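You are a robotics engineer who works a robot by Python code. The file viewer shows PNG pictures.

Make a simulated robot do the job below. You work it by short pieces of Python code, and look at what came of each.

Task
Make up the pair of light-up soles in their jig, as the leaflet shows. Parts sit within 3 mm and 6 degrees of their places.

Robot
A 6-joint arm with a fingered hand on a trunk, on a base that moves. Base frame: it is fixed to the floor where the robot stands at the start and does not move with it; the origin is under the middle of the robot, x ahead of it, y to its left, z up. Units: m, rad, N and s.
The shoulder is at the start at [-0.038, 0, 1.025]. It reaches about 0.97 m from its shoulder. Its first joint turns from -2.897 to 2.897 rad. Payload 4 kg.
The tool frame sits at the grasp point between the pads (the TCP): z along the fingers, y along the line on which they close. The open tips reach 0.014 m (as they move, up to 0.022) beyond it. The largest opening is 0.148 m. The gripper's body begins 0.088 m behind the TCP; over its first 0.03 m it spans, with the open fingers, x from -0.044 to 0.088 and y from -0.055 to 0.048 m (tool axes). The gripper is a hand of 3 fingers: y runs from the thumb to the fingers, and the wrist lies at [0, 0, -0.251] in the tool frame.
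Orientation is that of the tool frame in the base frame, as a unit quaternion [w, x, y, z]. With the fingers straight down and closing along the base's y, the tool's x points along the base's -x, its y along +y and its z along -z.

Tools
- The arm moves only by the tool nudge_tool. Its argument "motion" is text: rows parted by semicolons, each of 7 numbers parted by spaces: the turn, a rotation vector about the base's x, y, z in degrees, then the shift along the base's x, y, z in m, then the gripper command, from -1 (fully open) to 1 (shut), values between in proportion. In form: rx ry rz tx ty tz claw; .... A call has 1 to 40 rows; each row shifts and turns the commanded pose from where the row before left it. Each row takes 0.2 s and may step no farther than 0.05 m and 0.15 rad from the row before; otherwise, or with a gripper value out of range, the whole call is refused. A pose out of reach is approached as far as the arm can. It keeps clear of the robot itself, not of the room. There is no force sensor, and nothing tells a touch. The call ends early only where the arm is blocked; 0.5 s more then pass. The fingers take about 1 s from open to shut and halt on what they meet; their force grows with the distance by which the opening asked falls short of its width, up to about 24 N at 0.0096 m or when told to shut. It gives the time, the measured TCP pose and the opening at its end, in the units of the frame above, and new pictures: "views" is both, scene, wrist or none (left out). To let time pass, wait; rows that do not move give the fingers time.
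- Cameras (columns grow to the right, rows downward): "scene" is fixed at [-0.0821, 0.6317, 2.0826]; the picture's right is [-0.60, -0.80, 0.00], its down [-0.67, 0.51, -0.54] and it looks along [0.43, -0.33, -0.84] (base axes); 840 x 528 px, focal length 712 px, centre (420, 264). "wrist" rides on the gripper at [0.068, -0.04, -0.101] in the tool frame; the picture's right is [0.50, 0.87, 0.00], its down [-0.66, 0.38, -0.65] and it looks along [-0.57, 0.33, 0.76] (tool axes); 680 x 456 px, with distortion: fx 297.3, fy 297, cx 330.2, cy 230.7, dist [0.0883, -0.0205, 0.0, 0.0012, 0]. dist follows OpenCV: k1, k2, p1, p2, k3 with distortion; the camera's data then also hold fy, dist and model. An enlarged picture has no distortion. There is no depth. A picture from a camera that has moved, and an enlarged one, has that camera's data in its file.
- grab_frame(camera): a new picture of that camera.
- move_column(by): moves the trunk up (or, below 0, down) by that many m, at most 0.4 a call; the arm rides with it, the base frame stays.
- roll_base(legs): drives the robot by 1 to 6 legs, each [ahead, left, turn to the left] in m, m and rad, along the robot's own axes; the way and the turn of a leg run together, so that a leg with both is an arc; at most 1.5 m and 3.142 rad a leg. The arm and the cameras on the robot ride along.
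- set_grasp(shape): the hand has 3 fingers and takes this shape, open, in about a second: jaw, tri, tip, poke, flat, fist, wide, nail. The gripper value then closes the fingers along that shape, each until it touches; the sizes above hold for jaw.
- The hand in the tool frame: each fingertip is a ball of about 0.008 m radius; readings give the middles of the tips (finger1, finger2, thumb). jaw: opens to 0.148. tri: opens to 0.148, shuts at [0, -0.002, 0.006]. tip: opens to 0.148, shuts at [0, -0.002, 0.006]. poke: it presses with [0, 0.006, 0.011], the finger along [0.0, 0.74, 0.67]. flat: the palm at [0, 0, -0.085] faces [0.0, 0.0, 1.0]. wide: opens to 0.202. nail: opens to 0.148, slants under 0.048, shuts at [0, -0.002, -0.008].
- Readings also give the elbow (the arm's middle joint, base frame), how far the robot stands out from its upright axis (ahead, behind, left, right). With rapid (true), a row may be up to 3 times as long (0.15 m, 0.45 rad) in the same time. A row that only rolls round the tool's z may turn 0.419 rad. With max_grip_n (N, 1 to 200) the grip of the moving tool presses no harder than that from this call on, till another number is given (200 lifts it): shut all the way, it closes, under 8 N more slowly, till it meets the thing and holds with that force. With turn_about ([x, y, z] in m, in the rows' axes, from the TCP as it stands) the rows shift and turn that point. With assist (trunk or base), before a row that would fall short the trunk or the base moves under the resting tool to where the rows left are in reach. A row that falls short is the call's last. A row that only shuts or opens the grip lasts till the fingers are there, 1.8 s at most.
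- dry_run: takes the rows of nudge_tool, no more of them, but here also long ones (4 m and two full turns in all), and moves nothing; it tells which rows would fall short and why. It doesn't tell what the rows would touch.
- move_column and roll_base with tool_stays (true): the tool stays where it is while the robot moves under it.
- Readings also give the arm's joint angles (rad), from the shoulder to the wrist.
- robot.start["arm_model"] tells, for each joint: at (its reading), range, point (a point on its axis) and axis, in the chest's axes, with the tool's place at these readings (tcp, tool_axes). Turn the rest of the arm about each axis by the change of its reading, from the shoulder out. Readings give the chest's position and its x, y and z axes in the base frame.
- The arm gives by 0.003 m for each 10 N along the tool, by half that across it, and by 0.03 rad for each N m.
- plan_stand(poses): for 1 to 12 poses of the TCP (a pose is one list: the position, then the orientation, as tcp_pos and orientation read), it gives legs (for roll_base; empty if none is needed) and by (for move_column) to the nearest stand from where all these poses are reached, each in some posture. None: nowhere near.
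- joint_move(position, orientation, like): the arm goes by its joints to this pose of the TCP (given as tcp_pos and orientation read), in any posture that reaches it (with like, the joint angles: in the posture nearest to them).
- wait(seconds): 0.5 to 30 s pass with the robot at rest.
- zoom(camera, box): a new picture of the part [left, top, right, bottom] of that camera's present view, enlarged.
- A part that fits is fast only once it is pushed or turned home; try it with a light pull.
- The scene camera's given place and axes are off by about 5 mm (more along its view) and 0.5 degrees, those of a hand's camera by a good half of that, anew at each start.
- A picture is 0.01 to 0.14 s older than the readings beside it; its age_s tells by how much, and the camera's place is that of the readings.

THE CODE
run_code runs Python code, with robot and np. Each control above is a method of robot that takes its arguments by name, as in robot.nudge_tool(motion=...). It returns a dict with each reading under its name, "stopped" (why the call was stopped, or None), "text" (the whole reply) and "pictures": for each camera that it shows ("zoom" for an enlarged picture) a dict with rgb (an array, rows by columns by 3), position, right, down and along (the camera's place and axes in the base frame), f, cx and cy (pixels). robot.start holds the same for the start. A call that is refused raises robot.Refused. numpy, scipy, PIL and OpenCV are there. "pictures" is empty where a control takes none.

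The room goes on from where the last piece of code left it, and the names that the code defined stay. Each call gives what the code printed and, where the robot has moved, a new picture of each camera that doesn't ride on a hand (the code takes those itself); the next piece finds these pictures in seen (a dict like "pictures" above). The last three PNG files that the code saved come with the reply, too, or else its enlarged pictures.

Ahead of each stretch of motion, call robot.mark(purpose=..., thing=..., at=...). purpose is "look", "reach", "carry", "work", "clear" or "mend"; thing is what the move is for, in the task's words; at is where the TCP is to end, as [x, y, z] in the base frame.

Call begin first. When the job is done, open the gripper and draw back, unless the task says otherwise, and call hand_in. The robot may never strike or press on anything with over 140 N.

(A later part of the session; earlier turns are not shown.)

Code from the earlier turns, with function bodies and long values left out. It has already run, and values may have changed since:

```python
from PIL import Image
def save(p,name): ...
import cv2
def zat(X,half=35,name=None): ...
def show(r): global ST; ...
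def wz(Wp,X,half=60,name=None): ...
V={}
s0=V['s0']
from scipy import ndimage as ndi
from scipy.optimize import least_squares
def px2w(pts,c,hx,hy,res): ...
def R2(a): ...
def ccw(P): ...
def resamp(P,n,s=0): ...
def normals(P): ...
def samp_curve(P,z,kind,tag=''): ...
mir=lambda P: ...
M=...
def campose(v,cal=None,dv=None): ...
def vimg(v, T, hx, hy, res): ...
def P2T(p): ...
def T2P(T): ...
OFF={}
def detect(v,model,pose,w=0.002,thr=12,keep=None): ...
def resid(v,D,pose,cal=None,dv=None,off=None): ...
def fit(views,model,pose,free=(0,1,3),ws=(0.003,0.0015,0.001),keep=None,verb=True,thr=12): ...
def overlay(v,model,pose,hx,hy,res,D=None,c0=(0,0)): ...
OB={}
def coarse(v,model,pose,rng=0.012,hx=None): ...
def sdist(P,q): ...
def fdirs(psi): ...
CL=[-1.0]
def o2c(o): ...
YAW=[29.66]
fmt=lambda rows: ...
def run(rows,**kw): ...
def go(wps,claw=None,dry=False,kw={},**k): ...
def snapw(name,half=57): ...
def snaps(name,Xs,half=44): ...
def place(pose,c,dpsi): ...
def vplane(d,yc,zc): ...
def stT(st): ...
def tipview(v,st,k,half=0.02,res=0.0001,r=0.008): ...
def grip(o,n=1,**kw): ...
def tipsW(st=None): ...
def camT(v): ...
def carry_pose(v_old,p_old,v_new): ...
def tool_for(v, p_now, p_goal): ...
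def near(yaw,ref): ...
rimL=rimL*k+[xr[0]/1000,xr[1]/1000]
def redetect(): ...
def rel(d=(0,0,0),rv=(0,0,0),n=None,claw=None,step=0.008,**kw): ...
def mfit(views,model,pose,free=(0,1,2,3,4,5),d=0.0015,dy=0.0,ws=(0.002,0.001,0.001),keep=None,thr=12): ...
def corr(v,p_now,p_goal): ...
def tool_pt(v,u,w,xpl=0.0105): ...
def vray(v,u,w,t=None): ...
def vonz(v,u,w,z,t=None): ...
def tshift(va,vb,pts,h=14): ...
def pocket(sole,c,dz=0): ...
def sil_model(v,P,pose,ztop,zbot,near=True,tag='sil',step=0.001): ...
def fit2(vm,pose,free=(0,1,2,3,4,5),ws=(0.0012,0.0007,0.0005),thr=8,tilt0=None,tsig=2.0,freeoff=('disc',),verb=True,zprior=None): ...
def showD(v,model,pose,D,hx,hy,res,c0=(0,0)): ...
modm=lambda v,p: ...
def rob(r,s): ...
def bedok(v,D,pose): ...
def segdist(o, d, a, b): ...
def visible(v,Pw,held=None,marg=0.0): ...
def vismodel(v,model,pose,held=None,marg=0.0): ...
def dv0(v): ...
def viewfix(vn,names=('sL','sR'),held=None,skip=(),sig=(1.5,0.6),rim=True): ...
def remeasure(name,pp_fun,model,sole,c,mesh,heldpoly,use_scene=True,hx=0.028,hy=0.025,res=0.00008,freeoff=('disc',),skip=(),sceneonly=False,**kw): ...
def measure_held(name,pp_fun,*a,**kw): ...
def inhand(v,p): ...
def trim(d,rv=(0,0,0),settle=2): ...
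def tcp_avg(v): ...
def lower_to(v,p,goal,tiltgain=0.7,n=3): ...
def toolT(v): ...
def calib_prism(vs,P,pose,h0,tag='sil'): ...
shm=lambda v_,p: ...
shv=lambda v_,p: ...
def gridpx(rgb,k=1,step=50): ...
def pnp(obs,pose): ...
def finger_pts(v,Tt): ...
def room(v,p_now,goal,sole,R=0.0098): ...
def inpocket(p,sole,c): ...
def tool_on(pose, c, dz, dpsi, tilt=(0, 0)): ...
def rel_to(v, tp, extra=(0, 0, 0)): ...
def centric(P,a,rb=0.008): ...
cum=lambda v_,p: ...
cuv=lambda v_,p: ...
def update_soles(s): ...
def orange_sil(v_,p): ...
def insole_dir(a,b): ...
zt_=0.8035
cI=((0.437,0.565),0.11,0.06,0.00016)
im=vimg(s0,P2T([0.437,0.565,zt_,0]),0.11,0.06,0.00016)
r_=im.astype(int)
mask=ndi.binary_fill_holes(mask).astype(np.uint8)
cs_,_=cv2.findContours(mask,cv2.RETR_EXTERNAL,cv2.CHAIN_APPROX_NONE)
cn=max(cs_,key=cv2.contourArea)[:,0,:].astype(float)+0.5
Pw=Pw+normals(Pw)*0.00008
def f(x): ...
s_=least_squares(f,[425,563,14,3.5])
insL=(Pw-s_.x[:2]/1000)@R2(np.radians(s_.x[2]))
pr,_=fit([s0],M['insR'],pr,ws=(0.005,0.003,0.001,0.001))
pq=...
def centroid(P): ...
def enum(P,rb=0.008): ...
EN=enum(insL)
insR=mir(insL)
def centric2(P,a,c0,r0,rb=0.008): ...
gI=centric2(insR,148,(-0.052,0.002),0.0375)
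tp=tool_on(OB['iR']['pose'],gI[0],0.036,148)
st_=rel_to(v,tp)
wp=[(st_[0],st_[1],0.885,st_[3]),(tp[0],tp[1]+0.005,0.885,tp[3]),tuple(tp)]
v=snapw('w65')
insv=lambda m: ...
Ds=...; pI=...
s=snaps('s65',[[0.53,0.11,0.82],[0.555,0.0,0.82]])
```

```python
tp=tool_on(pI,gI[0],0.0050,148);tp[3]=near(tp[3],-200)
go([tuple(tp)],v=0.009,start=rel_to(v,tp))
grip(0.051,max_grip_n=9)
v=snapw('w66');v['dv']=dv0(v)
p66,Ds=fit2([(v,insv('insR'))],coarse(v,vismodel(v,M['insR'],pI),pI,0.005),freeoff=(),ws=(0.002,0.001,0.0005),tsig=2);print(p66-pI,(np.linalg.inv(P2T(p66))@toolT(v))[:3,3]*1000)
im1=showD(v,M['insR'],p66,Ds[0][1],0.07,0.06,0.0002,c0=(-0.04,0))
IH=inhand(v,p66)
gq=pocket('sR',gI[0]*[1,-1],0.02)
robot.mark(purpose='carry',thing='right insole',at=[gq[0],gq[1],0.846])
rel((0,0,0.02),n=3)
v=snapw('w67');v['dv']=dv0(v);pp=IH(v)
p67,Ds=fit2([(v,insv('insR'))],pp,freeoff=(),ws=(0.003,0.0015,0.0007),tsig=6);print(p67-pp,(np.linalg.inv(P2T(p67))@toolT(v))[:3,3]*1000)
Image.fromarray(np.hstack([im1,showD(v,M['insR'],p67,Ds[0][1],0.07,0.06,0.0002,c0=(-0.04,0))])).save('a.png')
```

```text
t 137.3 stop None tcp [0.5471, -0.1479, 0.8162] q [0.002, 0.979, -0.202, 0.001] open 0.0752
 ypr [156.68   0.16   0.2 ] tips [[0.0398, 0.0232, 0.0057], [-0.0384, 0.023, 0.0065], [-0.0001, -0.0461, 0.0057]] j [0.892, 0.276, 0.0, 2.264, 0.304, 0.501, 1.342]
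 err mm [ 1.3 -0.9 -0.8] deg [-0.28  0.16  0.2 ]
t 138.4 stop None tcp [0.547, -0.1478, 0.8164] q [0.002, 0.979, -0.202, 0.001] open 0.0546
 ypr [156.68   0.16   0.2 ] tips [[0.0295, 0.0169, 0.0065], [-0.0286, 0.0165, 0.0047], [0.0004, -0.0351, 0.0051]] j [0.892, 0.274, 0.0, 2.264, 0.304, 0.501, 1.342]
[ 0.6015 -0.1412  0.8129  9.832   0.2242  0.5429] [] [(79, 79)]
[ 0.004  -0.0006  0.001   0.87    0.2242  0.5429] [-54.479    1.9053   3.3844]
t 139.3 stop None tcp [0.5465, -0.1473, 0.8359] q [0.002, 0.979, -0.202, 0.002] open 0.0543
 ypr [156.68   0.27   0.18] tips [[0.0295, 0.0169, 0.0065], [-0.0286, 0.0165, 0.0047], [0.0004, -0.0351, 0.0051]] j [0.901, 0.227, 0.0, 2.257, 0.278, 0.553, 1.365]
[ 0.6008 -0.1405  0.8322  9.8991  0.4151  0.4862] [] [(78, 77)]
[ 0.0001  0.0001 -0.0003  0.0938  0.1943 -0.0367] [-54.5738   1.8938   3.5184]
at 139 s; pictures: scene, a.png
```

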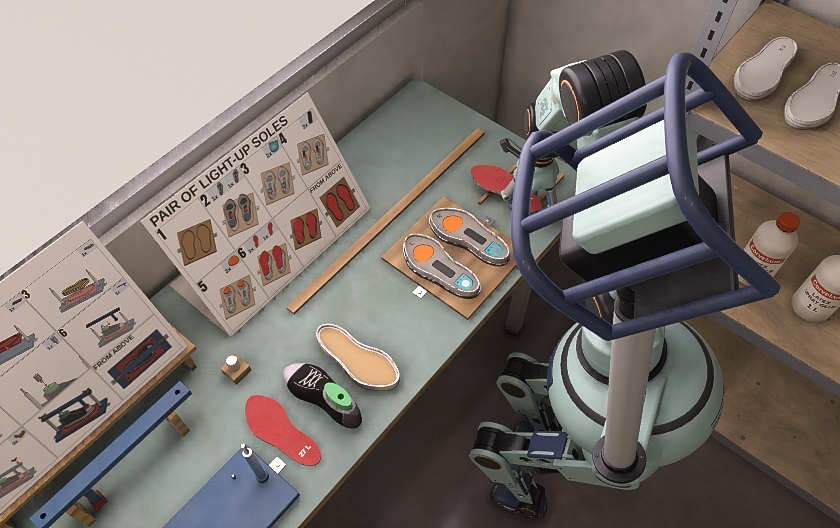

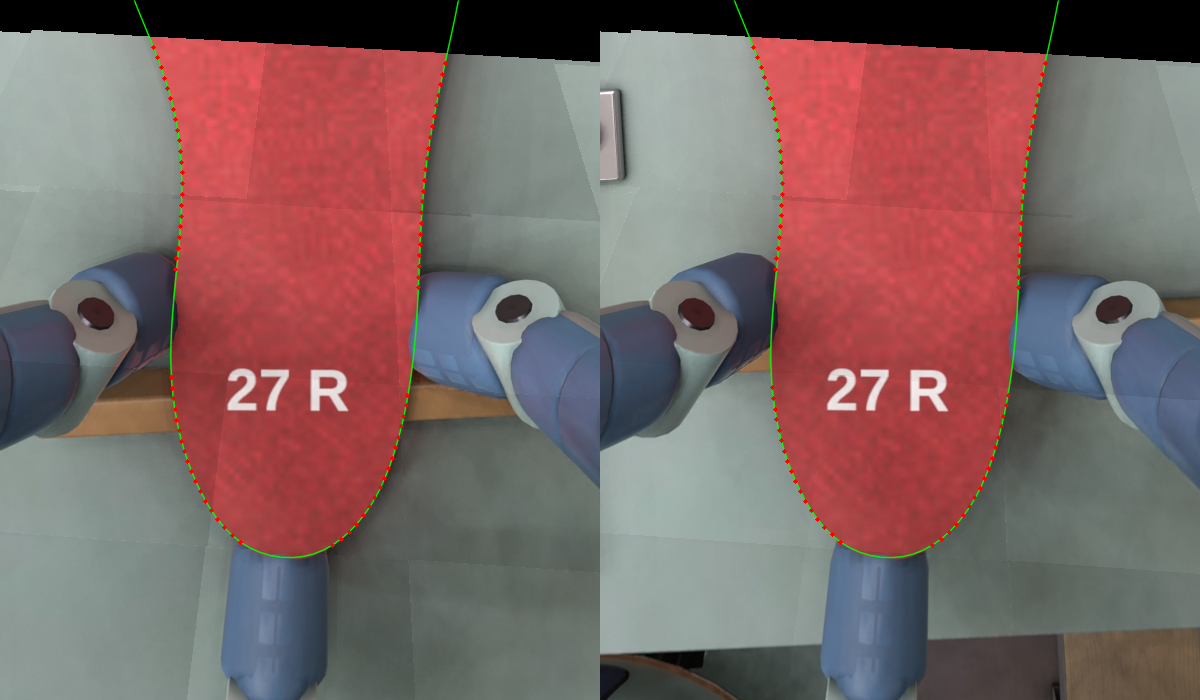

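```python
v=V['w67'];IH=inhand(v,p67)
goal=pocket('sR',(0,0),0.034)
tp=tool_for(v,p67,goal);tp[3]=near(tp[3],YAW[0]);print(tp)
s=np.array(ST['tcp_pos'])
robot.mark(purpose='carry',thing='right insole',at=[float(x) for x in tp[:3]])
r=go([(s[0],s[1],0.882,YAW[0]),(tp[0],tp[1],0.882,tp[3],tp[4],tp[5]),tuple(tp)],v=0.025)
v=snapw('w68');v['dv']=dv0(v);save(v['full'],'w.png')
print(IH(v))
```

```text
[   0.5009   -0.0077    0.8624 -199.6204    0.8845    0.3576]
t 141.9 stop None tcp [0.502, -0.008, 0.8624] q [0.005, 0.985, -0.17, 0.007] open 0.0542
 ypr [160.42   0.89   0.43] tips [[0.0301, 0.0169, 0.0052], [-0.0273, 0.0162, 0.0053], [0.0004, -0.0351, 0.0051]] j [0.504, -0.017, 0.0, 2.452, 0.154, 0.538, 1.803]
 err mm [ 1.1 -0.3  0. ] deg [0.04 0.   0.07]
[ 0.5564  0.0022  0.8588 13.613   0.0485 -0.1178]
at 142 s; pictures: scene, w.png
```

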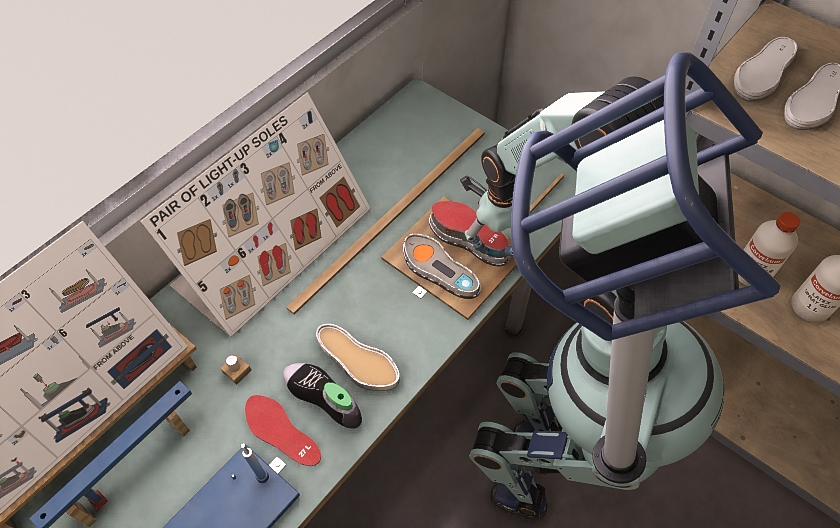

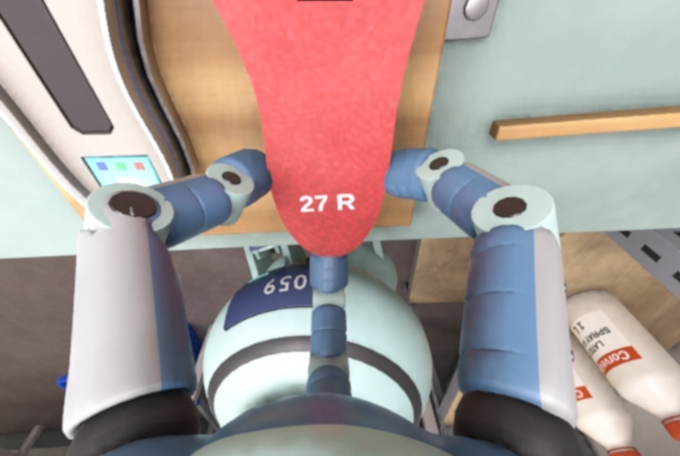

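```python
pp=IH(v)
Xs=[(P2T(pp)@np.r_[x,0,0,1])[:3] for x in (-0.055,0.0,0.06)]
s=snaps('s68',Xs,45)
save(s['tiles'][0],'a.png');save(s['tiles'][2],'b.png')
```

```text
at 142 s; pictures: a.png, b.png
```

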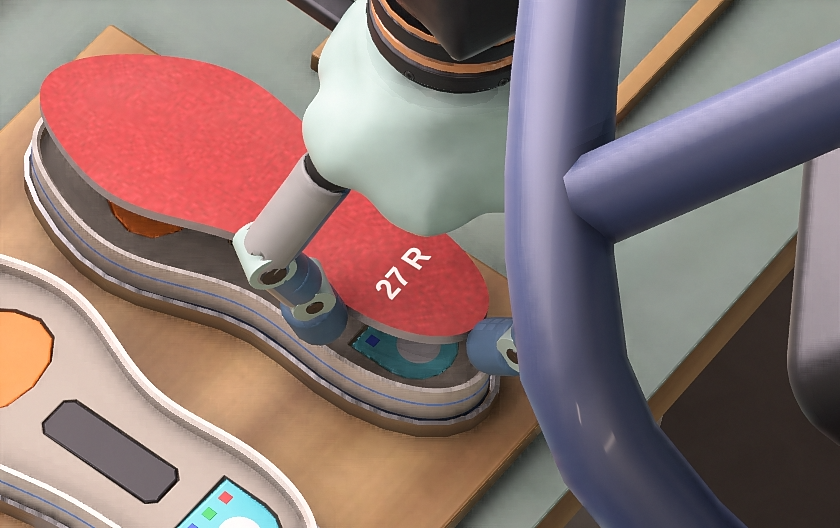

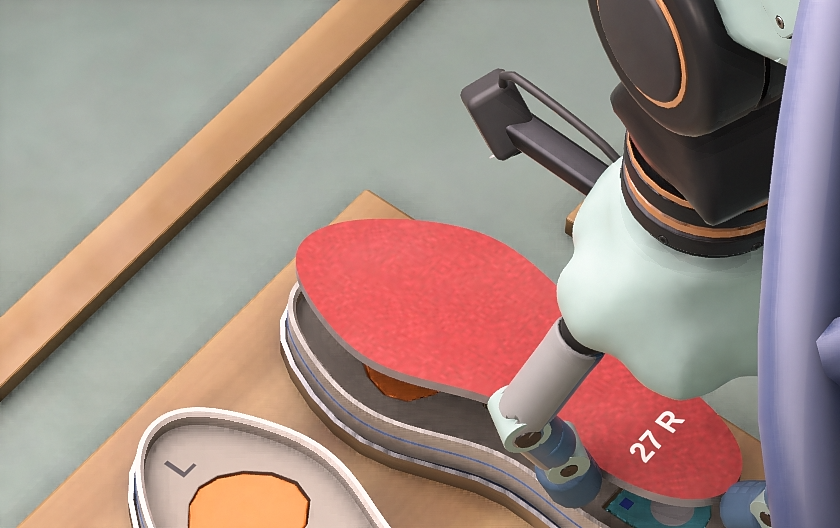

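```python
pp=IH(v);print('carried',pp);inpocket(pp,'sR',(0,0))
Dv=viewfix('w68',names=('sL',),held=(insR,pp,0.0046))
pp=IH(v);inpocket(pp,'sR',(0,0))
vm=lambda v_,p:vismodel(v_,M['insR'],p,marg=-0.001)
pw,Ds=fit2([(v,vm)],pp,freeoff=(),tsig=0.5);inpocket(pw,'sR',(0,0))
s=V['s68']
s['tiles']=[zat((P2T(pp)@np.r_[x,0,0,1])[:3],44) for x in (-0.05,0.06)]
ps,Dss=fit2([(s,M['insR'])],pp,free=(0,1,3),freeoff=(),ws=(0.002,0.001,0.0007));inpocket(ps,'sR',(0,0))
pb,Db=fit2([(v,vm),(s,M['insR'])],pw,freeoff=(),tsig=1.0);inpocket(pb,'sR',(0,0))
ims=[showD(v_,M['insR'],pb,D,0.11,0.05,0.0002,c0=(0.01,0)) for v_,D in Db]
ims+=[showD(v,M['rimL'],OB['sL']['pose'],D,0.11,0.05,0.0002,c0=(0.01,0)) for n,D in Dv]
Image.fromarray(np.hstack(ims)).save('a.png')
```

```text
carried [ 0.5564  0.0022  0.8588 13.613   0.0485 -0.1178]
in pocket frame [ 1.52 -0.75 33.6 ] [ 0.02  0.05 -0.12]
dv-d0 [ 0.62  0.59 -0.14 -0.24  0.23  0.5 ] score 30 [('sL', 48, 33)]
in pocket frame [ 1.29 -0.38 34.11] [ 0.01  0.07 -0.08]
[ 0.5563  0.0028  0.8592 13.9347  0.1898 -0.0702] [] [(82, 80)]
in pocket frame [ 1.65 -0.15 34.01] [ 0.34  0.19 -0.07]
[ 0.5565  0.0025  0.8593 14.1005  0.0729 -0.0753] [] [(153, 107)]
in pocket frame [ 1.73 -0.56 34.11] [ 0.51  0.07 -0.08]
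[ 0.5564  0.0027  0.8596 13.9782  0.2668 -0.3402] [] [(79, 35), (154, 121)]
in pocket frame [ 1.71 -0.29 34.47] [ 0.39  0.27 -0.34]
at 142 s; pictures: a.png
```

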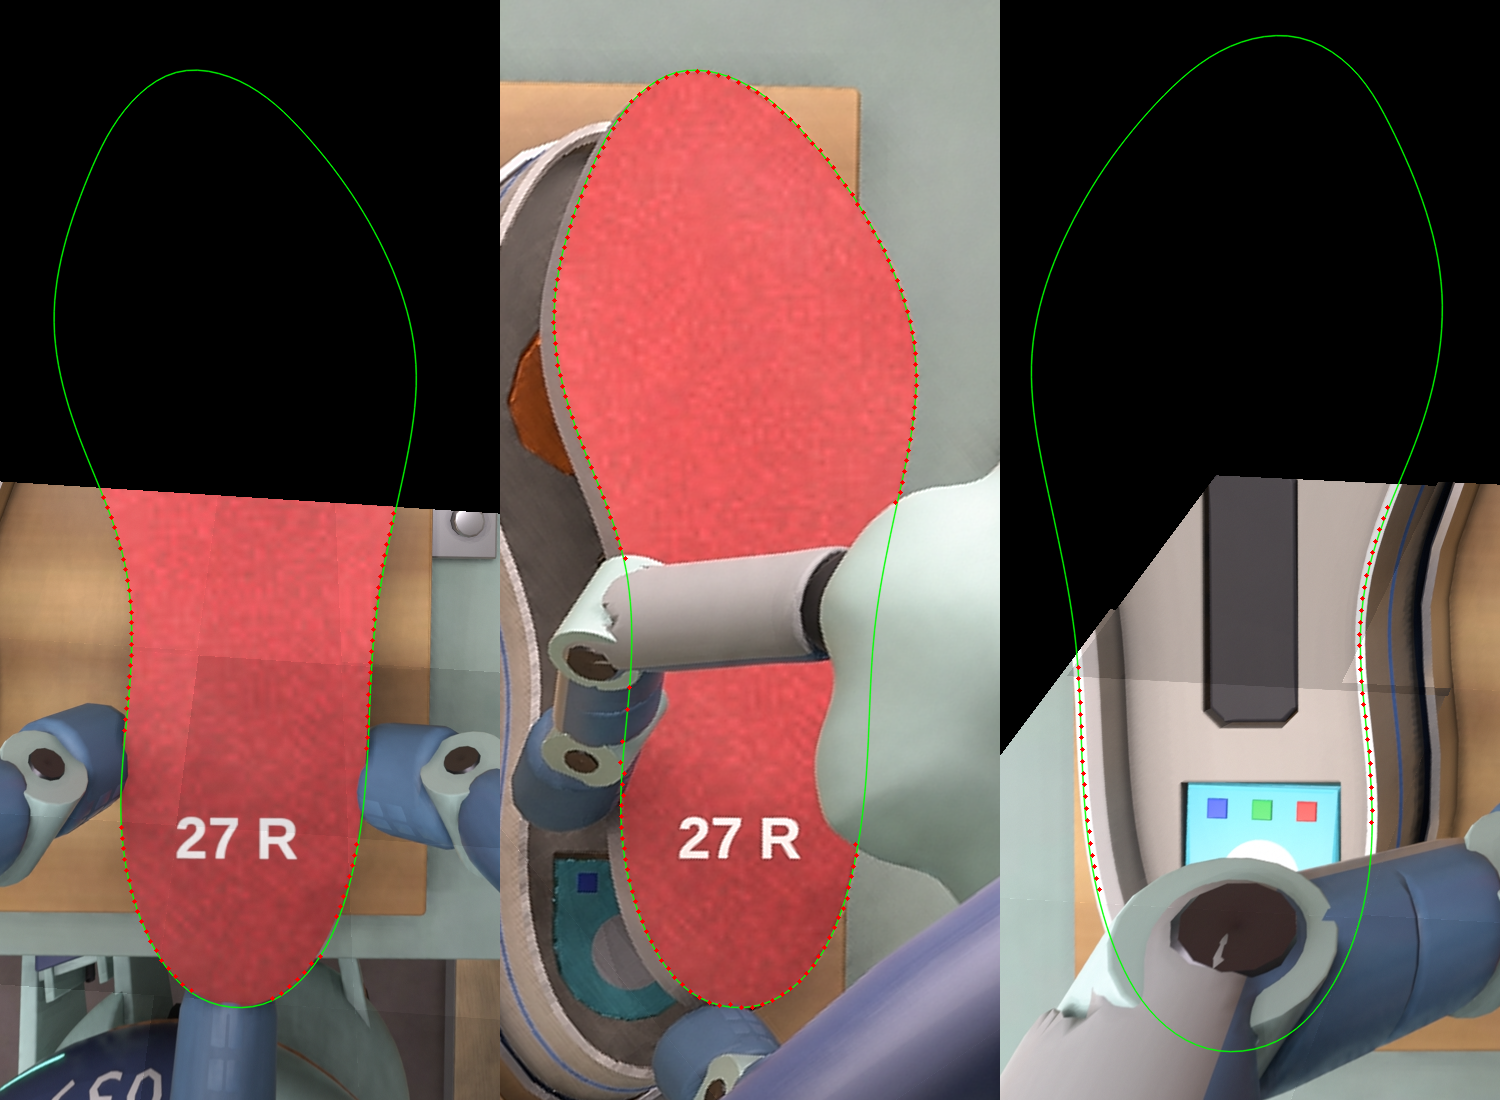

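```python
print(insR[:,0].min(),insR[:,0].max())
p68=pb.copy();p68[4:]=[0.2,-0.2];p68[2]=0.8594
IH=inhand(v,p68)
def sole_goal(sole,x,y,z,pitch=0,yaw=0): return T2P(P2T(pocket(sole,(0,0)))@P2T([x,y,z,yaw,pitch,0]))
g=sole_goal('sR',0.0004,0,0.0165+0.005,4.8)
d,rv=corr(v,p68,g);print(d*1000,rv)
robot.mark(purpose='carry',thing='right insole',at=[float(x) for x in np.array(ST['tcp_pos'])+d-[0,0,0.005]])
c=CL[0]
wts=np.array([0.35,0.35,0.2,0.1]);wxy=np.array([0.5,0.4,0.1,0]);wzz=np.array([0.3,0.3,0.25,0.15])
r=run([np.r_[rv*a,d[:2]*b,d[2]*z,c] for a,b,z in zip(wts,wxy,wzz)]+[np.r_[np.zeros(6),c]])
def meas_ins(name,IH,sole,side,ref,free=(0,1,2,3,4,5),tsig=1.0):
    v=snapw(name);v['dv']=dv0(v);pp=IH(v);m='ins'+side;poly=insR if side=='R' else insL
    s=snaps('s'+name[1:],[(P2T(pp)@np.r_[x,0,0,1])[:3] for x in (-0.05,0.06)],44)
    print('carried');inpocket(pp,sole,(0,0))
    Dv=[]
    if ref:
        try: Dv=viewfix(name,names=ref,held=(poly,pp,0.0046))
        except Exception as e: print('viewfix failed',e);v['dv']=dv0(v)
    pp=IH(v);inpocket(pp,sole,(0,0))
    vm=lambda v_,p:vismodel(v_,M[m],p,marg=-0.001)
    print('wrist');pw,Ds=fit2([(v,vm)],pp,freeoff=(),tsig=0.5);inpocket(pw,sole,(0,0))
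    print('scene');ps,Dss=fit2([(s,M[m])],pw,free=(0,1,3),freeoff=(),ws=(0.002,0.001,0.0007));inpocket(ps,sole,(0,0))
    print('both');pb,Db=fit2([(v,vm),(s,M[m])],pw,freeoff=(),tsig=tsig);inpocket(pb,sole,(0,0))
    ims=[showD(v_,M[m],pb,D,0.11,0.05,0.00025,c0=(0.01,0)) for v_,D in Db]
    Image.fromarray(np.hstack(ims)).save('a.png');Image.fromarray(np.vstack([t['rgb'] for t in s['tiles']])).save('b.png');save(v['full'],'w.png')
    return v,pw,ps,pb
v,pw,ps,pb=meas_ins('w69',IH,'sR','R',('sL',))
```

```text
-0.08153061148682937 0.1059620586826283
[-1.0051  0.4326 -8.3025] [-0.902   4.5151 -0.3952]
t 143.0 stop None tcp [0.5012, -0.0075, 0.8538] q [0.017, 0.985, -0.17, -0.032] open 0.0544
 ypr [160.34  -3.28   2.55] tips [[0.0301, 0.0169, 0.0052], [-0.0273, 0.0162, 0.0053], [-0.0001, -0.0345, 0.0061]] j [0.492, 0.038, 0.0, 2.405, 0.119, 0.604, 1.84]
carried
in pocket frame [ 0.34  0.51 20.88] [0.41 4.74 0.31]
dv-d0 [ 0.67  0.5  -0.22 -0.25  0.53  0.52] score 14 [('sL', 35, 17)]
in pocket frame [ 0.19  1.17 21.42] [0.4  4.75 0.35]
wrist
[ 0.5547  0.0044  0.8459 14.1671  5.3035  0.3646] [] [(82, 80)]
in pocket frame [ 0.46  1.72 20.72] [0.58 5.3  0.36]
scene
[ 0.555   0.0029  0.8459 14.2001  5.3035  0.3646] [] [(155, 100)]
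in pocket frame [ 0.35  0.17 20.72] [0.61 5.3  0.36]
both
[ 0.5548  0.0047  0.8463 13.9646  5.1944 -2.8292] [] [(83, 79), (81, 49)]
in pocket frame [ 0.6   2.04 21.19] [ 0.37  5.19 -2.83]
at 143 s; pictures: scene, a.png, b.png, w.png
```

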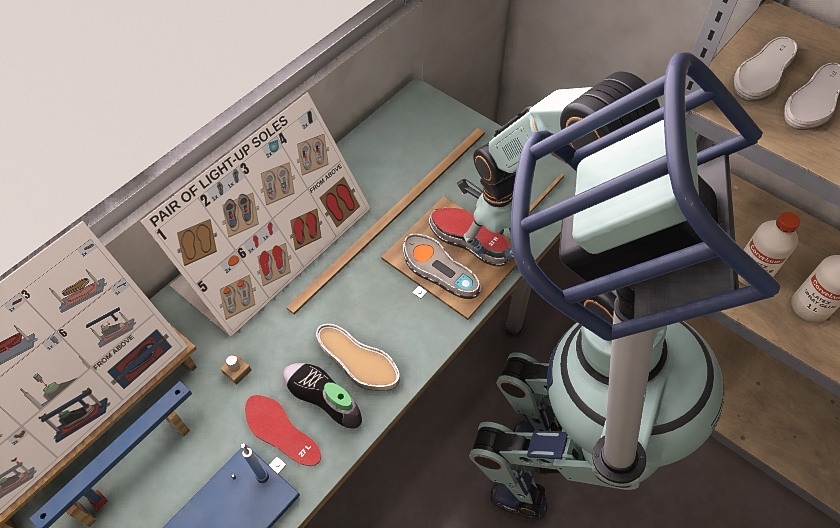

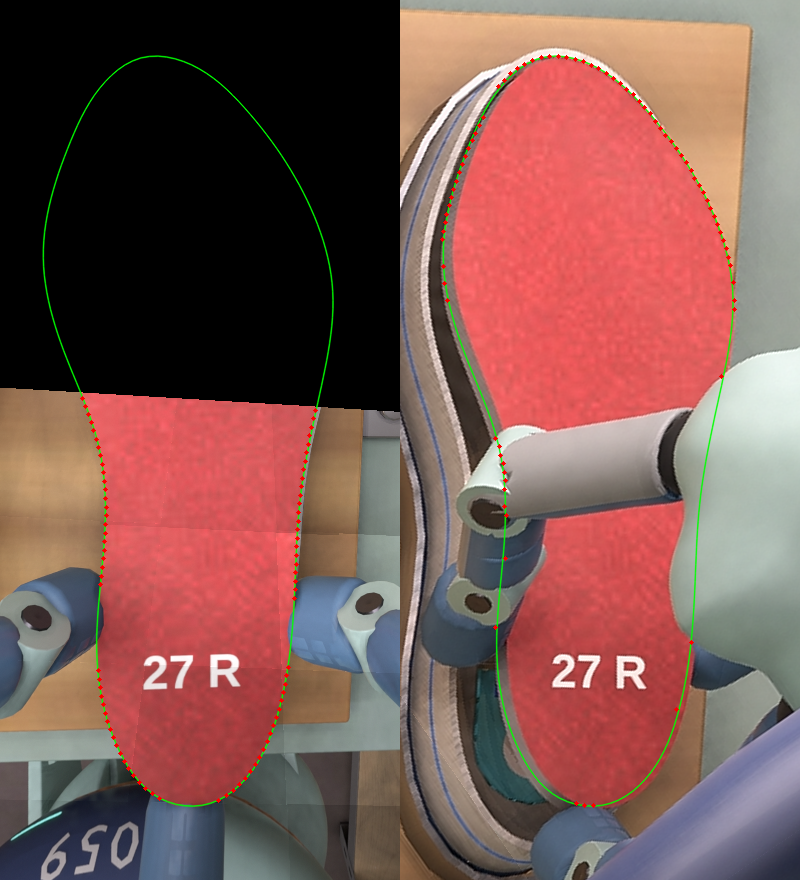

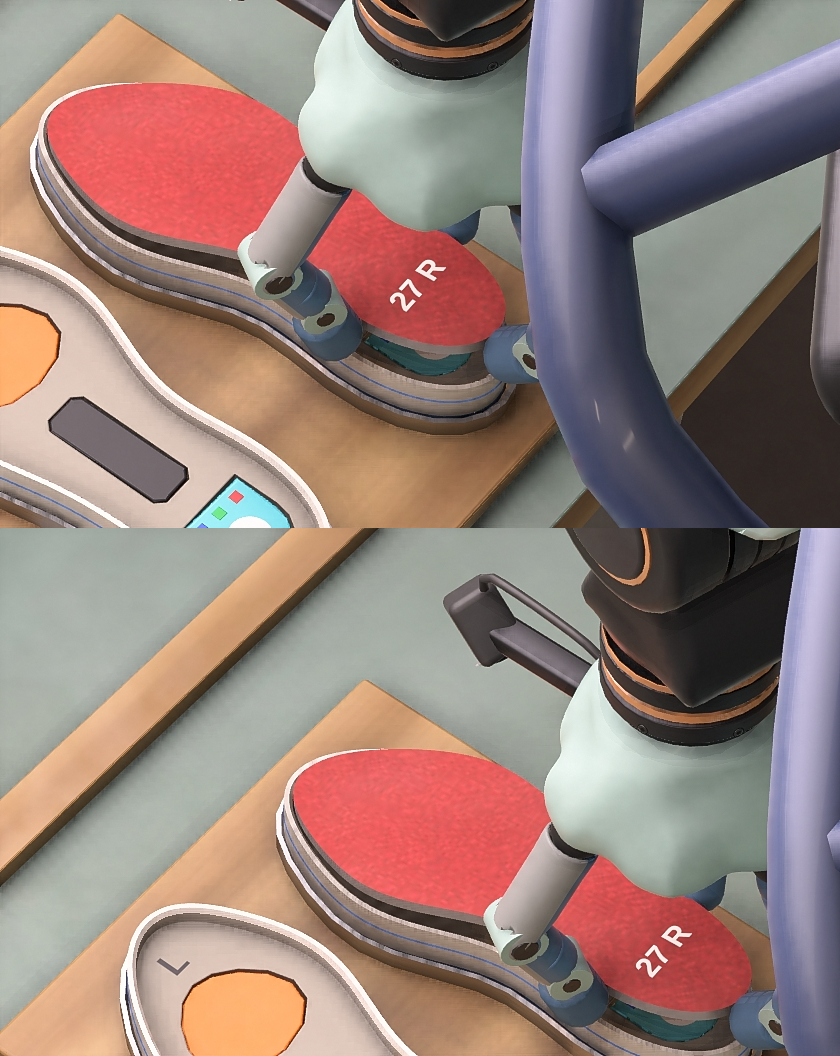

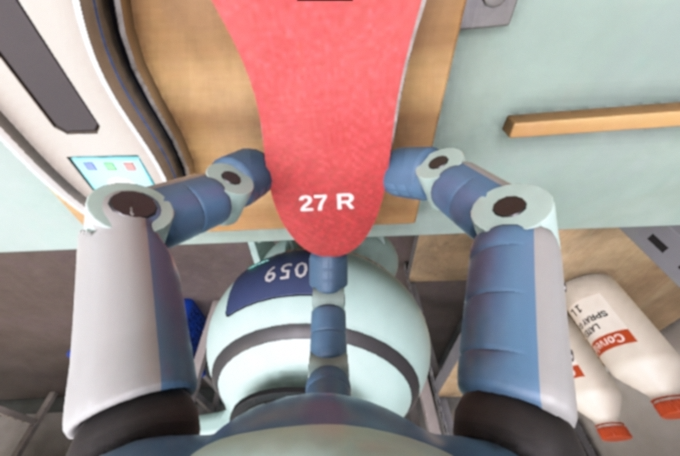

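```python
v=V['w69'];s=V['s69']
v['dv']=dv0(v);pp=IH(v)
vm=lambda v_,p:vismodel(v_,M['insR'],p,marg=-0.001)
print('raw wrist');pw0,Ds=fit2([(v,vm)],pp,freeoff=(),tsig=0.5);inpocket(pw0,'sR',(0,0))
ims=[]
for vn in('w68','w69'):
    v_=V[vn];keep=v_['dv'].copy();v_['dv']=dv0(v_)
    D=detect(v_,vismodel(v_,M['rimL'],OB['sL']['pose']),OB['sL']['pose'],0.002,8)
    r_=resid(v_,D,OB['sL']['pose'])*1000
    print(vn,[(round(a[0]*1000),round(a[1]*1000),round(b,2)) for a,b in zip(D['p'],r_)])
    ims.append(showD(v_,M['rimL']+M[OB['sL']['m']],OB['sL']['pose'],D,0.05,0.045,0.00012,c0=(-0.03,0)));v_['dv']=keep
Image.fromarray(np.hstack(ims)).save('a.png')
print([ (c['tag'],c['kind'],len(c['p'])) for c in M[OB['sL']['m']]],list(M.keys()))
```

```text
raw wrist
[ 0.5551  0.0038  0.8453 14.1755  5.2852  0.3201] [] [(82, 80)]
in pocket frame [ 0.62  1.06 20.19] [0.58 5.29 0.32]
w68 [(-14, 27, np.float64(-1.08)), (-16, 27, np.float64(-1.1)), (-18, 27, np.float64(-1.1)), (-21, 27, np.float64(-1.1)), (-23, 27, np.float64(-1.13)), (-25, 27, np.float64(-1.15)), (-27, 27, np.float64(-1.18)), (-30, 26, np.float64(-1.2)), (-32, 26, np.float64(-1.25)), (-34, 26, np.float64(-1.28)), (-36, 26, np.float64(-1.3)), (-38, 26, np.float64(-1.35)), (-41, 26, np.float64(-1.38)), (-43, 25, np.float64(-1.43)), (-45, 25, np.float64(-1.43)), (-47, 25, np.float64(-1.48)), (-50, 24, np.float64(-1.5)), (-52, 24, np.float64(-1.5)), (-54, 24, np.float64(-1.55)), (-41, -29, np.float64(0.7)), (-39, -29, np.float64(0.75)), (-37, -29, np.float64(0.8)), (-34, -28, np.float64(0.82)), (-32, -28, np.float64(0.87)), (-30, -28, np.float64(0.87)), (-28, -28, np.float64(0.87)), (-25, -28, np.float64(0.83)), (-23, -28, np.float64(0.82)), (-21, -27, np.float64(0.8)), (-19, -27, np.float64(0.78)), (-16, -27, np.float64(0.73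)), (-14, -27, np.float64(0.75)), (-12, -27, np.float64(0.7)), (-10, -26, np.float64(0.67)), (-8, -26, np.float64(0.67)), (-5, -26, np.float64(0.67)), (-3, -27, np.float64(0.62)), (-1, -27, np.float64(0.6)), (1, -27, np.float64(0.55)), (4, -27, np.float64(0.55)), (6, -28, np.float64(0.5)), (8, -28, np.float64(0.47)), (10, -29, np.float64(0.42)), (12, -29, np.float64(0.4)), (15, -30, np.float64(0.32)), (17, -31, np.float64(0.25)), (19, -32, np.float64(0.22)), (21, -33, np.float64(0.15))]
w69 [(-41, -29, np.float64(1.1)), (-39, -29, np.float64(1.17)), (-37, -29, np.float64(1.25)), (-34, -28, np.float64(1.3)), (-32, -28, np.float64(1.35)), (-30, -28, np.float64(1.35)), (-28, -28, np.float64(1.4)), (-25, -28, np.float64(1.35)), (-23, -28, np.float64(1.35)), (-21, -27, np.float64(1.3)), (-19, -27, np.float64(1.3)), (-16, -27, np.float64(1.25)), (-14, -27, np.float64(1.2)), (-12, -27, np.float64(1.2)), (-10, -26, np.float64(1.15)), (-8, -26, np.float64(1.15)), (-5, -26, np.float64(1.1)), (-3, -27, np.float64(1.07)), (-1, -27, np.float64(1.0)), (1, -27, np.float64(0.95)), (4, -27, np.float64(0.9)), (6, -28, np.float64(0.85)), (8, -28, np.float64(0.77)), (10, -29, np.float64(0.72)), (12, -29, np.float64(0.62)), (15, -30, np.float64(0.55)), (17, -31, np.float64(0.45)), (19, -32, np.float64(0.4))]
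[('pksh', 'out', 74), ('pkcu', 'out', 70), ('pkmo', 'out', 58)] ['soleL', 'soleR', 'cush', 'shank', 'mod', 'fenL', 'fenR', 'rimL', 'rimR', 'modO', 'insL', 'insR']
at 143 s; pictures: a.png
```

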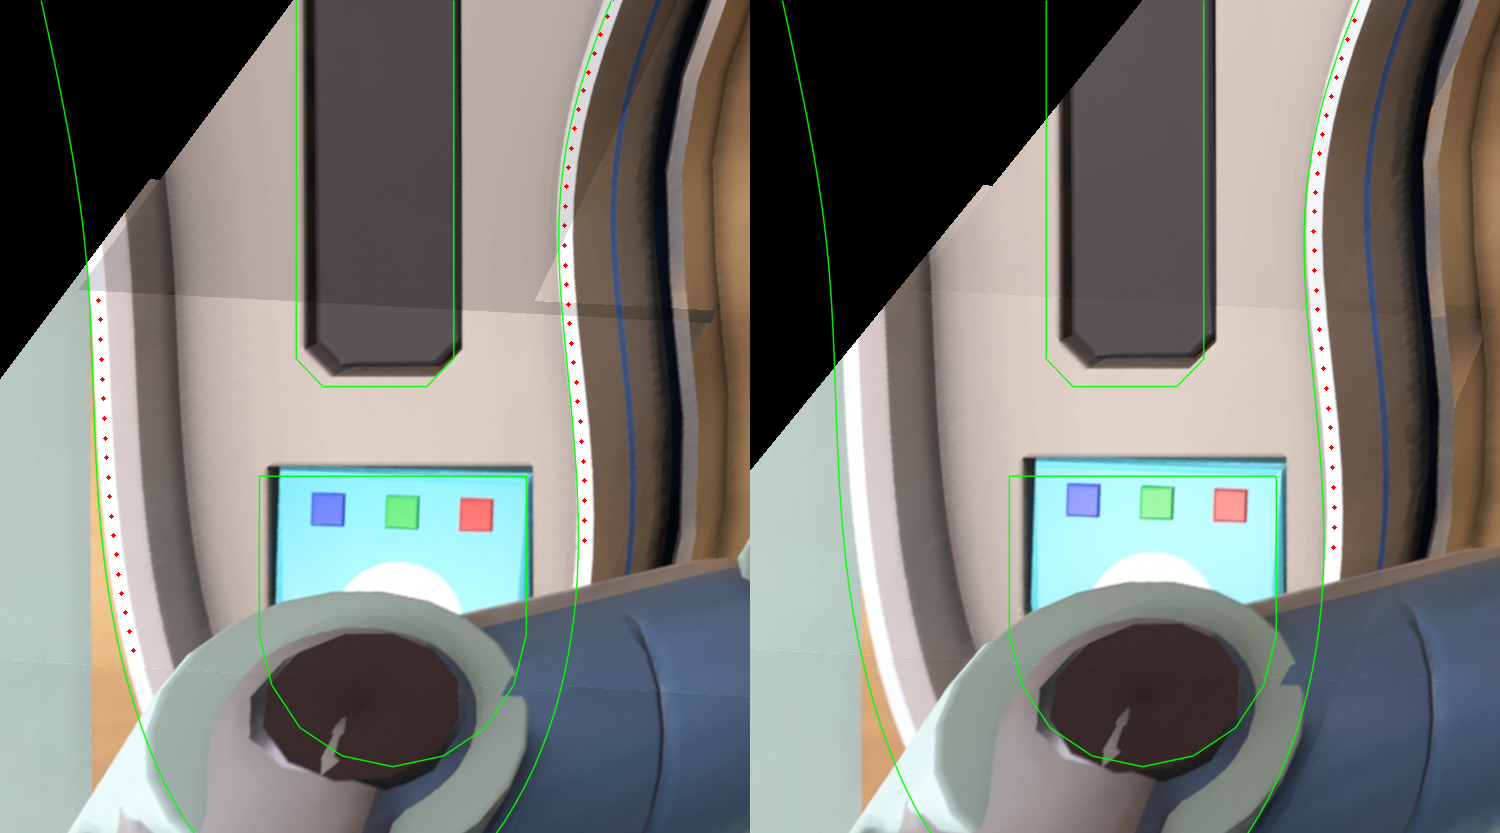

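```python
print(OFF)
def joint(vn,sn,m,p0,refs,held_poly,sig=(4.0,1.5),tsig=1.0,ws=(0.003,0.0015,0.0007,0.0005),wi=(0.002,0.0015,0.0008,0.0006),tags=('pksh','pkmo','pkcu')):
    v=V[vn];s=V[sn];d0=dv0(v);v['dv']=d0.copy();p=np.array(p0,float);t0=p[4:].copy();sc=np.array([.001,.001,.001,1,1,1])
    for w,w2 in zip(ws,wi):
        Dr=[(n,detect(v,vismodel(v,[c for c in M[OB[n]['m']] if c['tag'] in tags]+M['rim'+n[-1]],OB[n]['pose'],(held_poly,p,0.0046)),OB[n]['pose'],w,8)) for n in refs];Dr=[(n,D) for n,D in Dr if D is not None]
        Dw=detect(v,vismodel(v,M[m],p,marg=-0.001),p,w2,8);Dsn=detect(s,M[m],p,w2,8);pk=p.copy()
        def f(x):
            q=pk+x[6:]*sc;dv=x[:6]/1000
            return np.concatenate([rob(resid(v,D,OB[n]['pose'],dv=dv)*1000,max(0.1,w*150))*np.where(D['tag']=='rim',0.5,1) for n,D in Dr]+[rob(resid(v,Dw,q,dv=dv)*1000,max(0.1,w2*150)),rob(resid(s,Dsn,q)*1000,max(0.12,w2*200))*0.7,(x[:3]-d0[:3]*1000)/sig[0]*0.3,(x[3:6]-d0[3:]*1000)/sig[1]*0.3,(q[4:]-t0)/tsig*0.25])
        r=least_squares(f,np.r_[v['dv']*1000,np.zeros(6)]);v['dv']=r.x[:6]/1000;p=pk+r.x[6:]*sc
    print('dv-d0',((v['dv']-d0)*1000).round(2),[(n,len(D['xy']),int((abs(resid(v,D,OB[n]['pose']))<0.0002).sum())) for n,D in Dr],'ins w',len(Dw['xy']),int((abs(resid(v,Dw,p))<0.0002).sum()),'s',len(Dsn['xy']),int((abs(resid(s,Dsn,p))<0.0002).sum()))
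    ims=[showD(v,M[m],p,Dw,0.11,0.05,0.00022,c0=(0.01,0)),showD(s,M[m],p,Dsn,0.11,0.05,0.00022,c0=(0.01,0))]+[showD(v,M['rim'+n[-1]]+M[OB[n]['m']],OB[n]['pose'],D,0.11,0.05,0.00022,c0=(0.01,0)) for n,D in Dr]
    Image.fromarray(np.hstack(ims)).save('a.png')
    return p
p68j=joint('w68','s68','insR',p68,('sL',),insR);inpocket(p68j,'sR',(0,0))
p69=joint('w69','s69','insR',pw0,('sL',),insR);inpocket(p69,'sR',(0,0))
```

```text
{('sh', 'scene'): -0.0005, ('sh', 'wrist'): -0.0005, ('fen', 'scene'): 0, ('fen', 'wrist'): 0}
dv-d0 [-1.38  1.5   0.26 -0.62  0.23  0.96] [('sL', 145, 145)] ins w 82 81 s 153 127
in pocket frame [ 1.51 -0.24 34.66] [ 0.32  0.41 -0.39]
dv-d0 [-1.31 -0.01  0.68 -1.19 -0.13  1.94] [('sL', 137, 137)] ins w 81 80 s 157 135
in pocket frame [-0.25  1.09 22.35] [ 0.57  5.36 -0.02]
at 143 s; pictures: a.png
```

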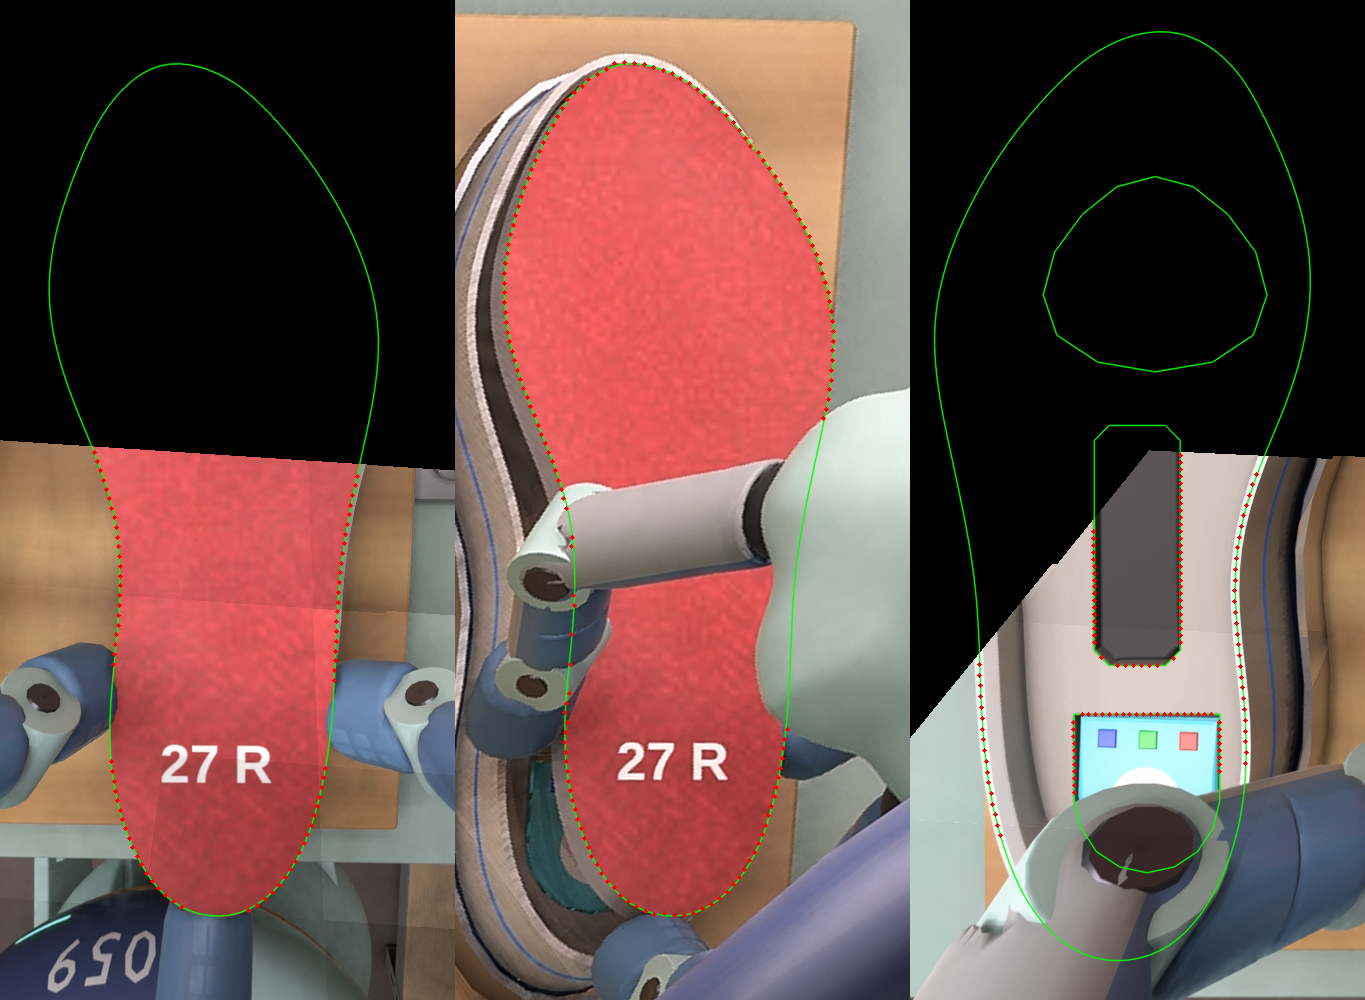

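```python
v=V['w69'];IH=inhand(v,p69)
g=sole_goal('sR',0.0005,0,0.0170,5.36);g[5]=p69[5]
d,rv=corr(v,p69,g);print(d*1000,rv)
c=CL[0]
r=run([np.r_[rv,d[:2],d[2]*0.1,c],np.r_[0,0,0,0,0,d[2]*0.3,c],np.r_[0,0,0,0,0,d[2]*0.4,c],np.r_[0,0,0,0,0,d[2]*0.2,c],np.r_[np.zeros(6),c]])
def meas2(name,IH,sole,side,refs,**k):
    v=snapw(name);v['dv']=dv0(v);pp=IH(v);m='ins'+side;poly=insR if side=='R' else insL
    s=snaps('s'+name[1:],[(P2T(pp)@np.r_[x,0,0,1])[:3] for x in (-0.05,0.06)],44)
    print('carried');inpocket(pp,sole,(0,0))
    Image.fromarray(np.vstack([t['rgb'] for t in s['tiles']])).save('b.png');save(v['full'],'w.png')
    p=joint(name,'s'+name[1:],m,pp,refs,poly,**k);inpocket(p,sole,(0,0));return v,p
v,p70=meas2('w70',IH,'sR','R',('sL',))
```

```text
[ 0.876  -0.3531 -5.3422] [-0.0011  0.0043 -0.5698]
t 144.3 stop None tcp [0.5016, -0.0077, 0.8498] q [0.017, 0.984, -0.175, -0.032] open 0.0542
 ypr [159.76  -3.27   2.56] tips [[0.0288, 0.0172, 0.0042], [-0.0285, 0.0159, 0.0051], [-0.0001, -0.0345, 0.0061]] j [0.49, 0.054, 0.0, 2.405, 0.122, 0.588, 1.847]
carried
in pocket frame [ 1.59 -0.22 15.85] [-0.04  5.34 -0.02]
dv-d0 [-0.39  0.12  1.42 -1.11  0.54  1.48] [('sL', 123, 123)] ins w 82 81 s 148 123
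in pocket frame [ 0.12 -0.11 17.83] [-0.8   4.72 -0.12]
at 144 s; pictures: scene, b.png, w.png, a.png
```

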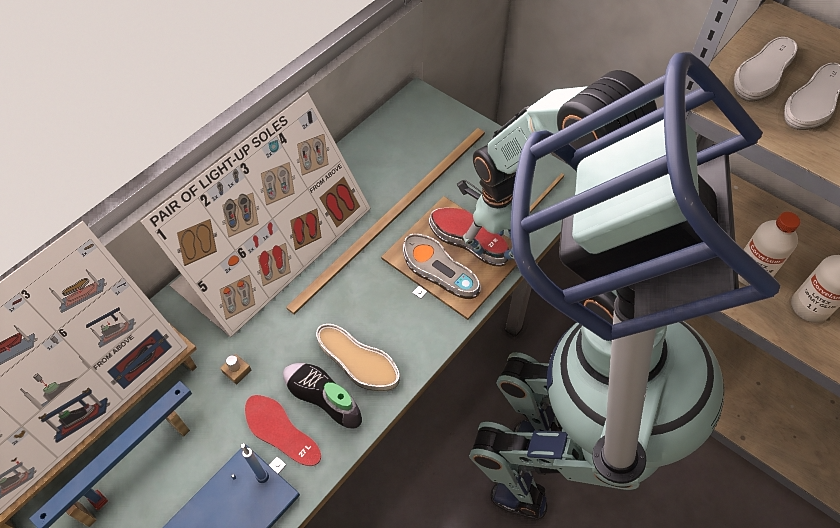

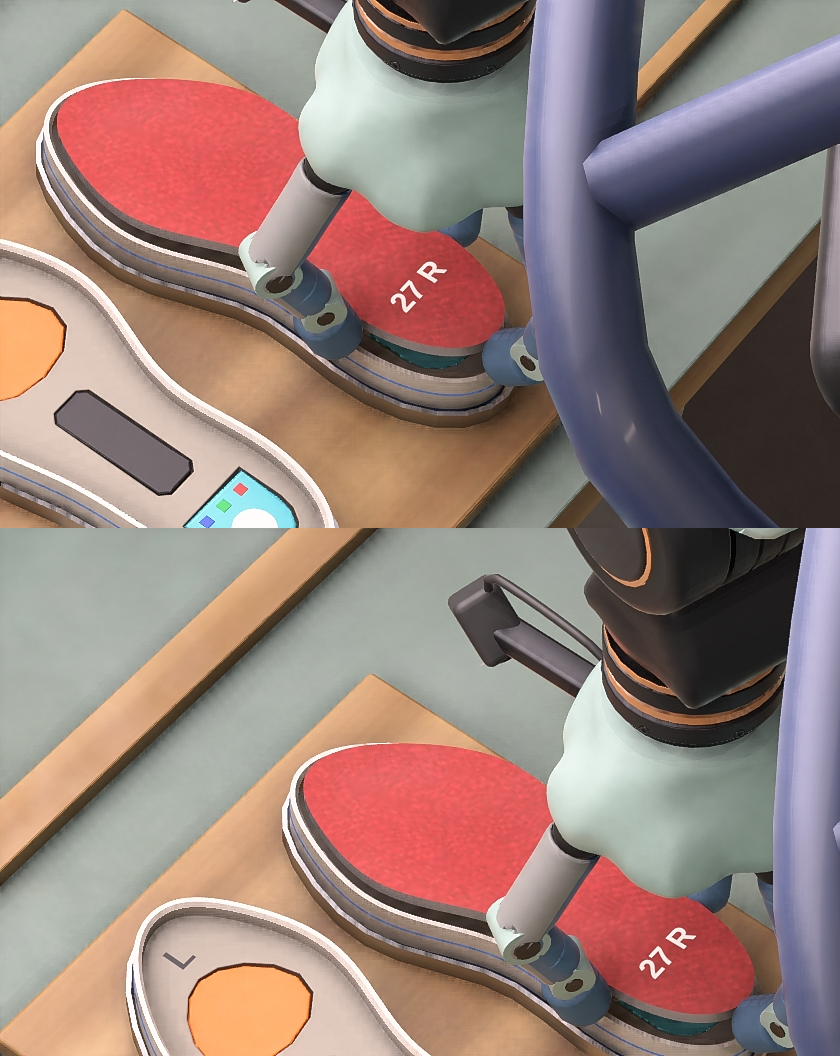

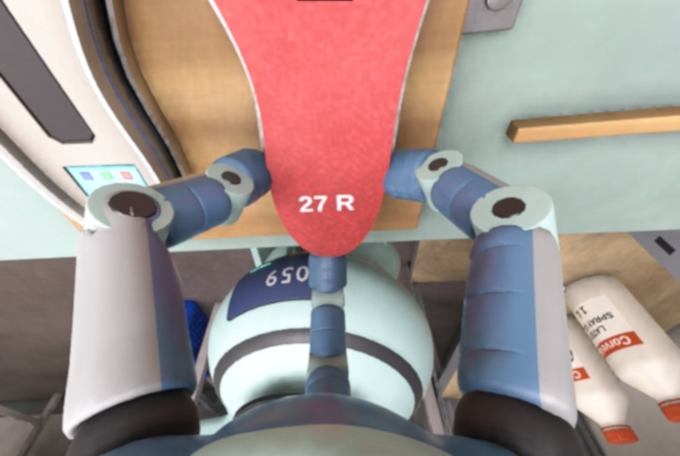

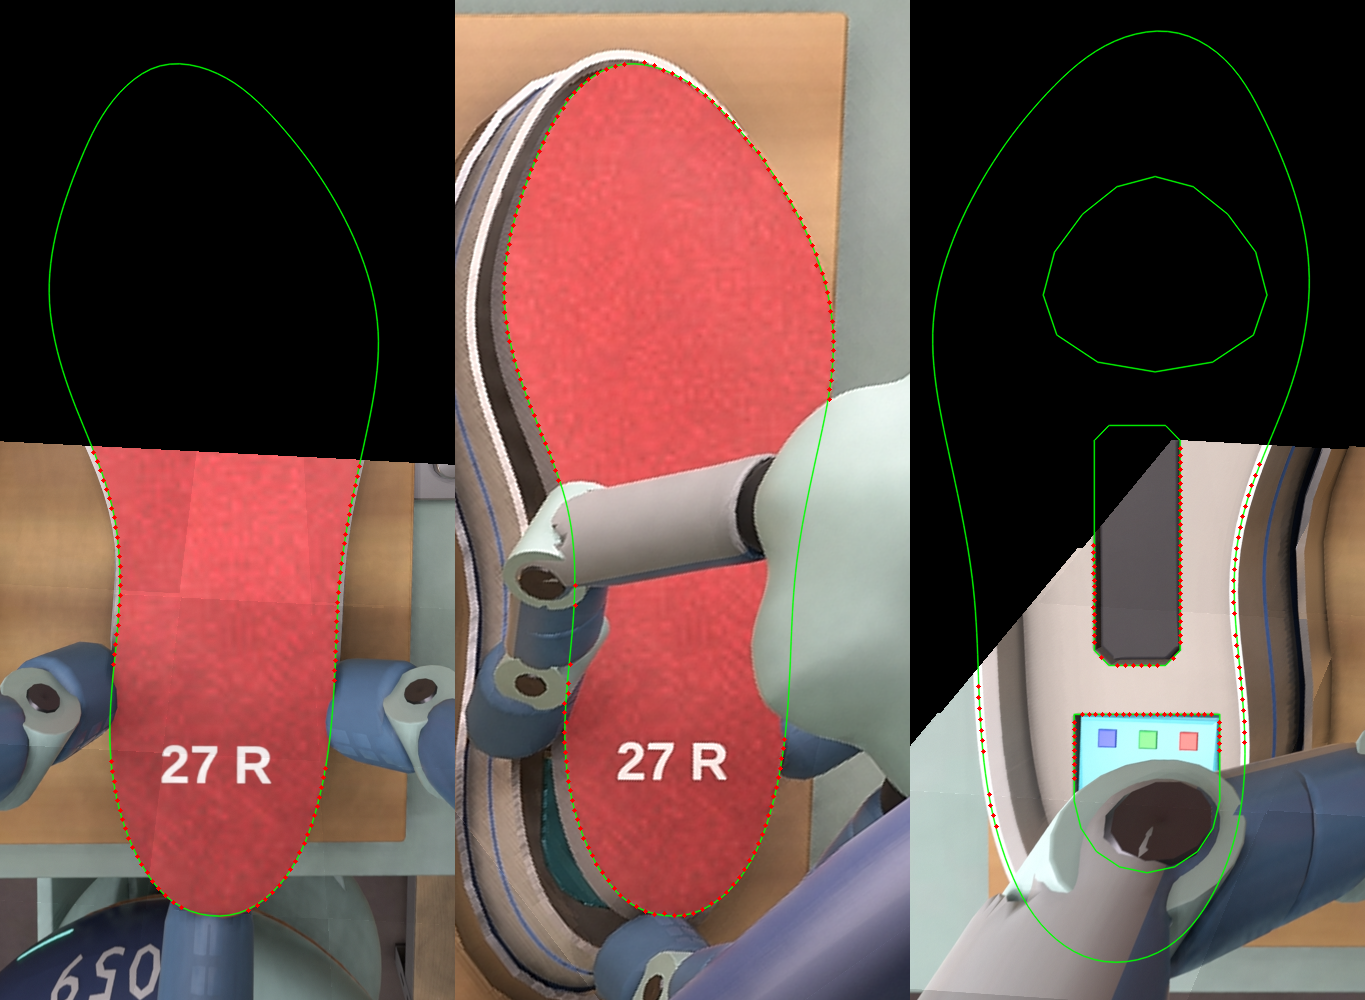

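```python
def hidden_by(v,Pw,poly,pose,h,m=1.5):
    pos,Rc=campose(v);Hi=np.linalg.inv(P2T(pose));P=Pw@Hi[:3,:3].T+Hi[:3,3];o=(Hi@np.r_[pos,1])[:3];d=P-o;ok=np.ones(len(P),bool);cp=(poly*1000).astype(np.float32)
    for z in(0,-h/2,-h):
        X=o+d*((z-o[2])/d[:,2])[:,None];ok&=np.array([cv2.pointPolygonTest(cp,(float(a[0]*1000),float(a[1]*1000)),True)<-m for a in X])
    return ok
for sn,pi in(('s68',p68j),('s69',p69),('s70',p70)):
    s=V[sn];T=P2T(OB['sR']['pose']);c=M['rimR'][0];k=hidden_by(s,c['p']@T[:3,:3].T+T[:3,3],insR,pi,0.0046,1.0)
    k&=~((c['p'][:,0]<-0.01)&(c['p'][:,0]>-0.05))&(c['p'][:,0]>-0.078)
    pr,Ds=fit([s],[dict(c,p=c['p'][k],n=c['n'][k])],OB['sR']['pose'],ws=(0.002,0.001));print(sn,((pr-OB['sR']['pose'])[[0,1,3]]*[1000,1000,1]).round(2))
Tt=P2T(p70)
a=zat((Tt@[0.085,0,0,1])[:3],22);save(a,'a.png')
b=zat((Tt@[-0.04,0.02,-0.005,1])[:3],22);save(b,'b.png')
v=V['w70'];t1=wz(v['full'],(Tt@[-0.035,0.033,-0.005,1])[:3],45);t2=wz(v['full'],(Tt@[-0.035,-0.033,-0.005,1])[:3],45)
Image.fromarray(np.hstack([t1['rgb'],t2['rgb']])).save('w.png')
```

```text
[ 0.5548  0.0026  0.8252 13.5407  0.      0.    ] [(65, 65, 0.07)]
s68 [ 0.08  0.04 -0.05]
[ 0.5548  0.0027  0.8252 13.5145  0.      0.    ] [(58, 58, 0.08)]
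s69 [ 0.06  0.08 -0.08]
[ 0.5548  0.0026  0.8252 13.5554  0.      0.    ] [(57, 57, 0.07)]
s70 [ 0.06  0.02 -0.04]
at 144 s; pictures: a.png, b.png, w.png
```

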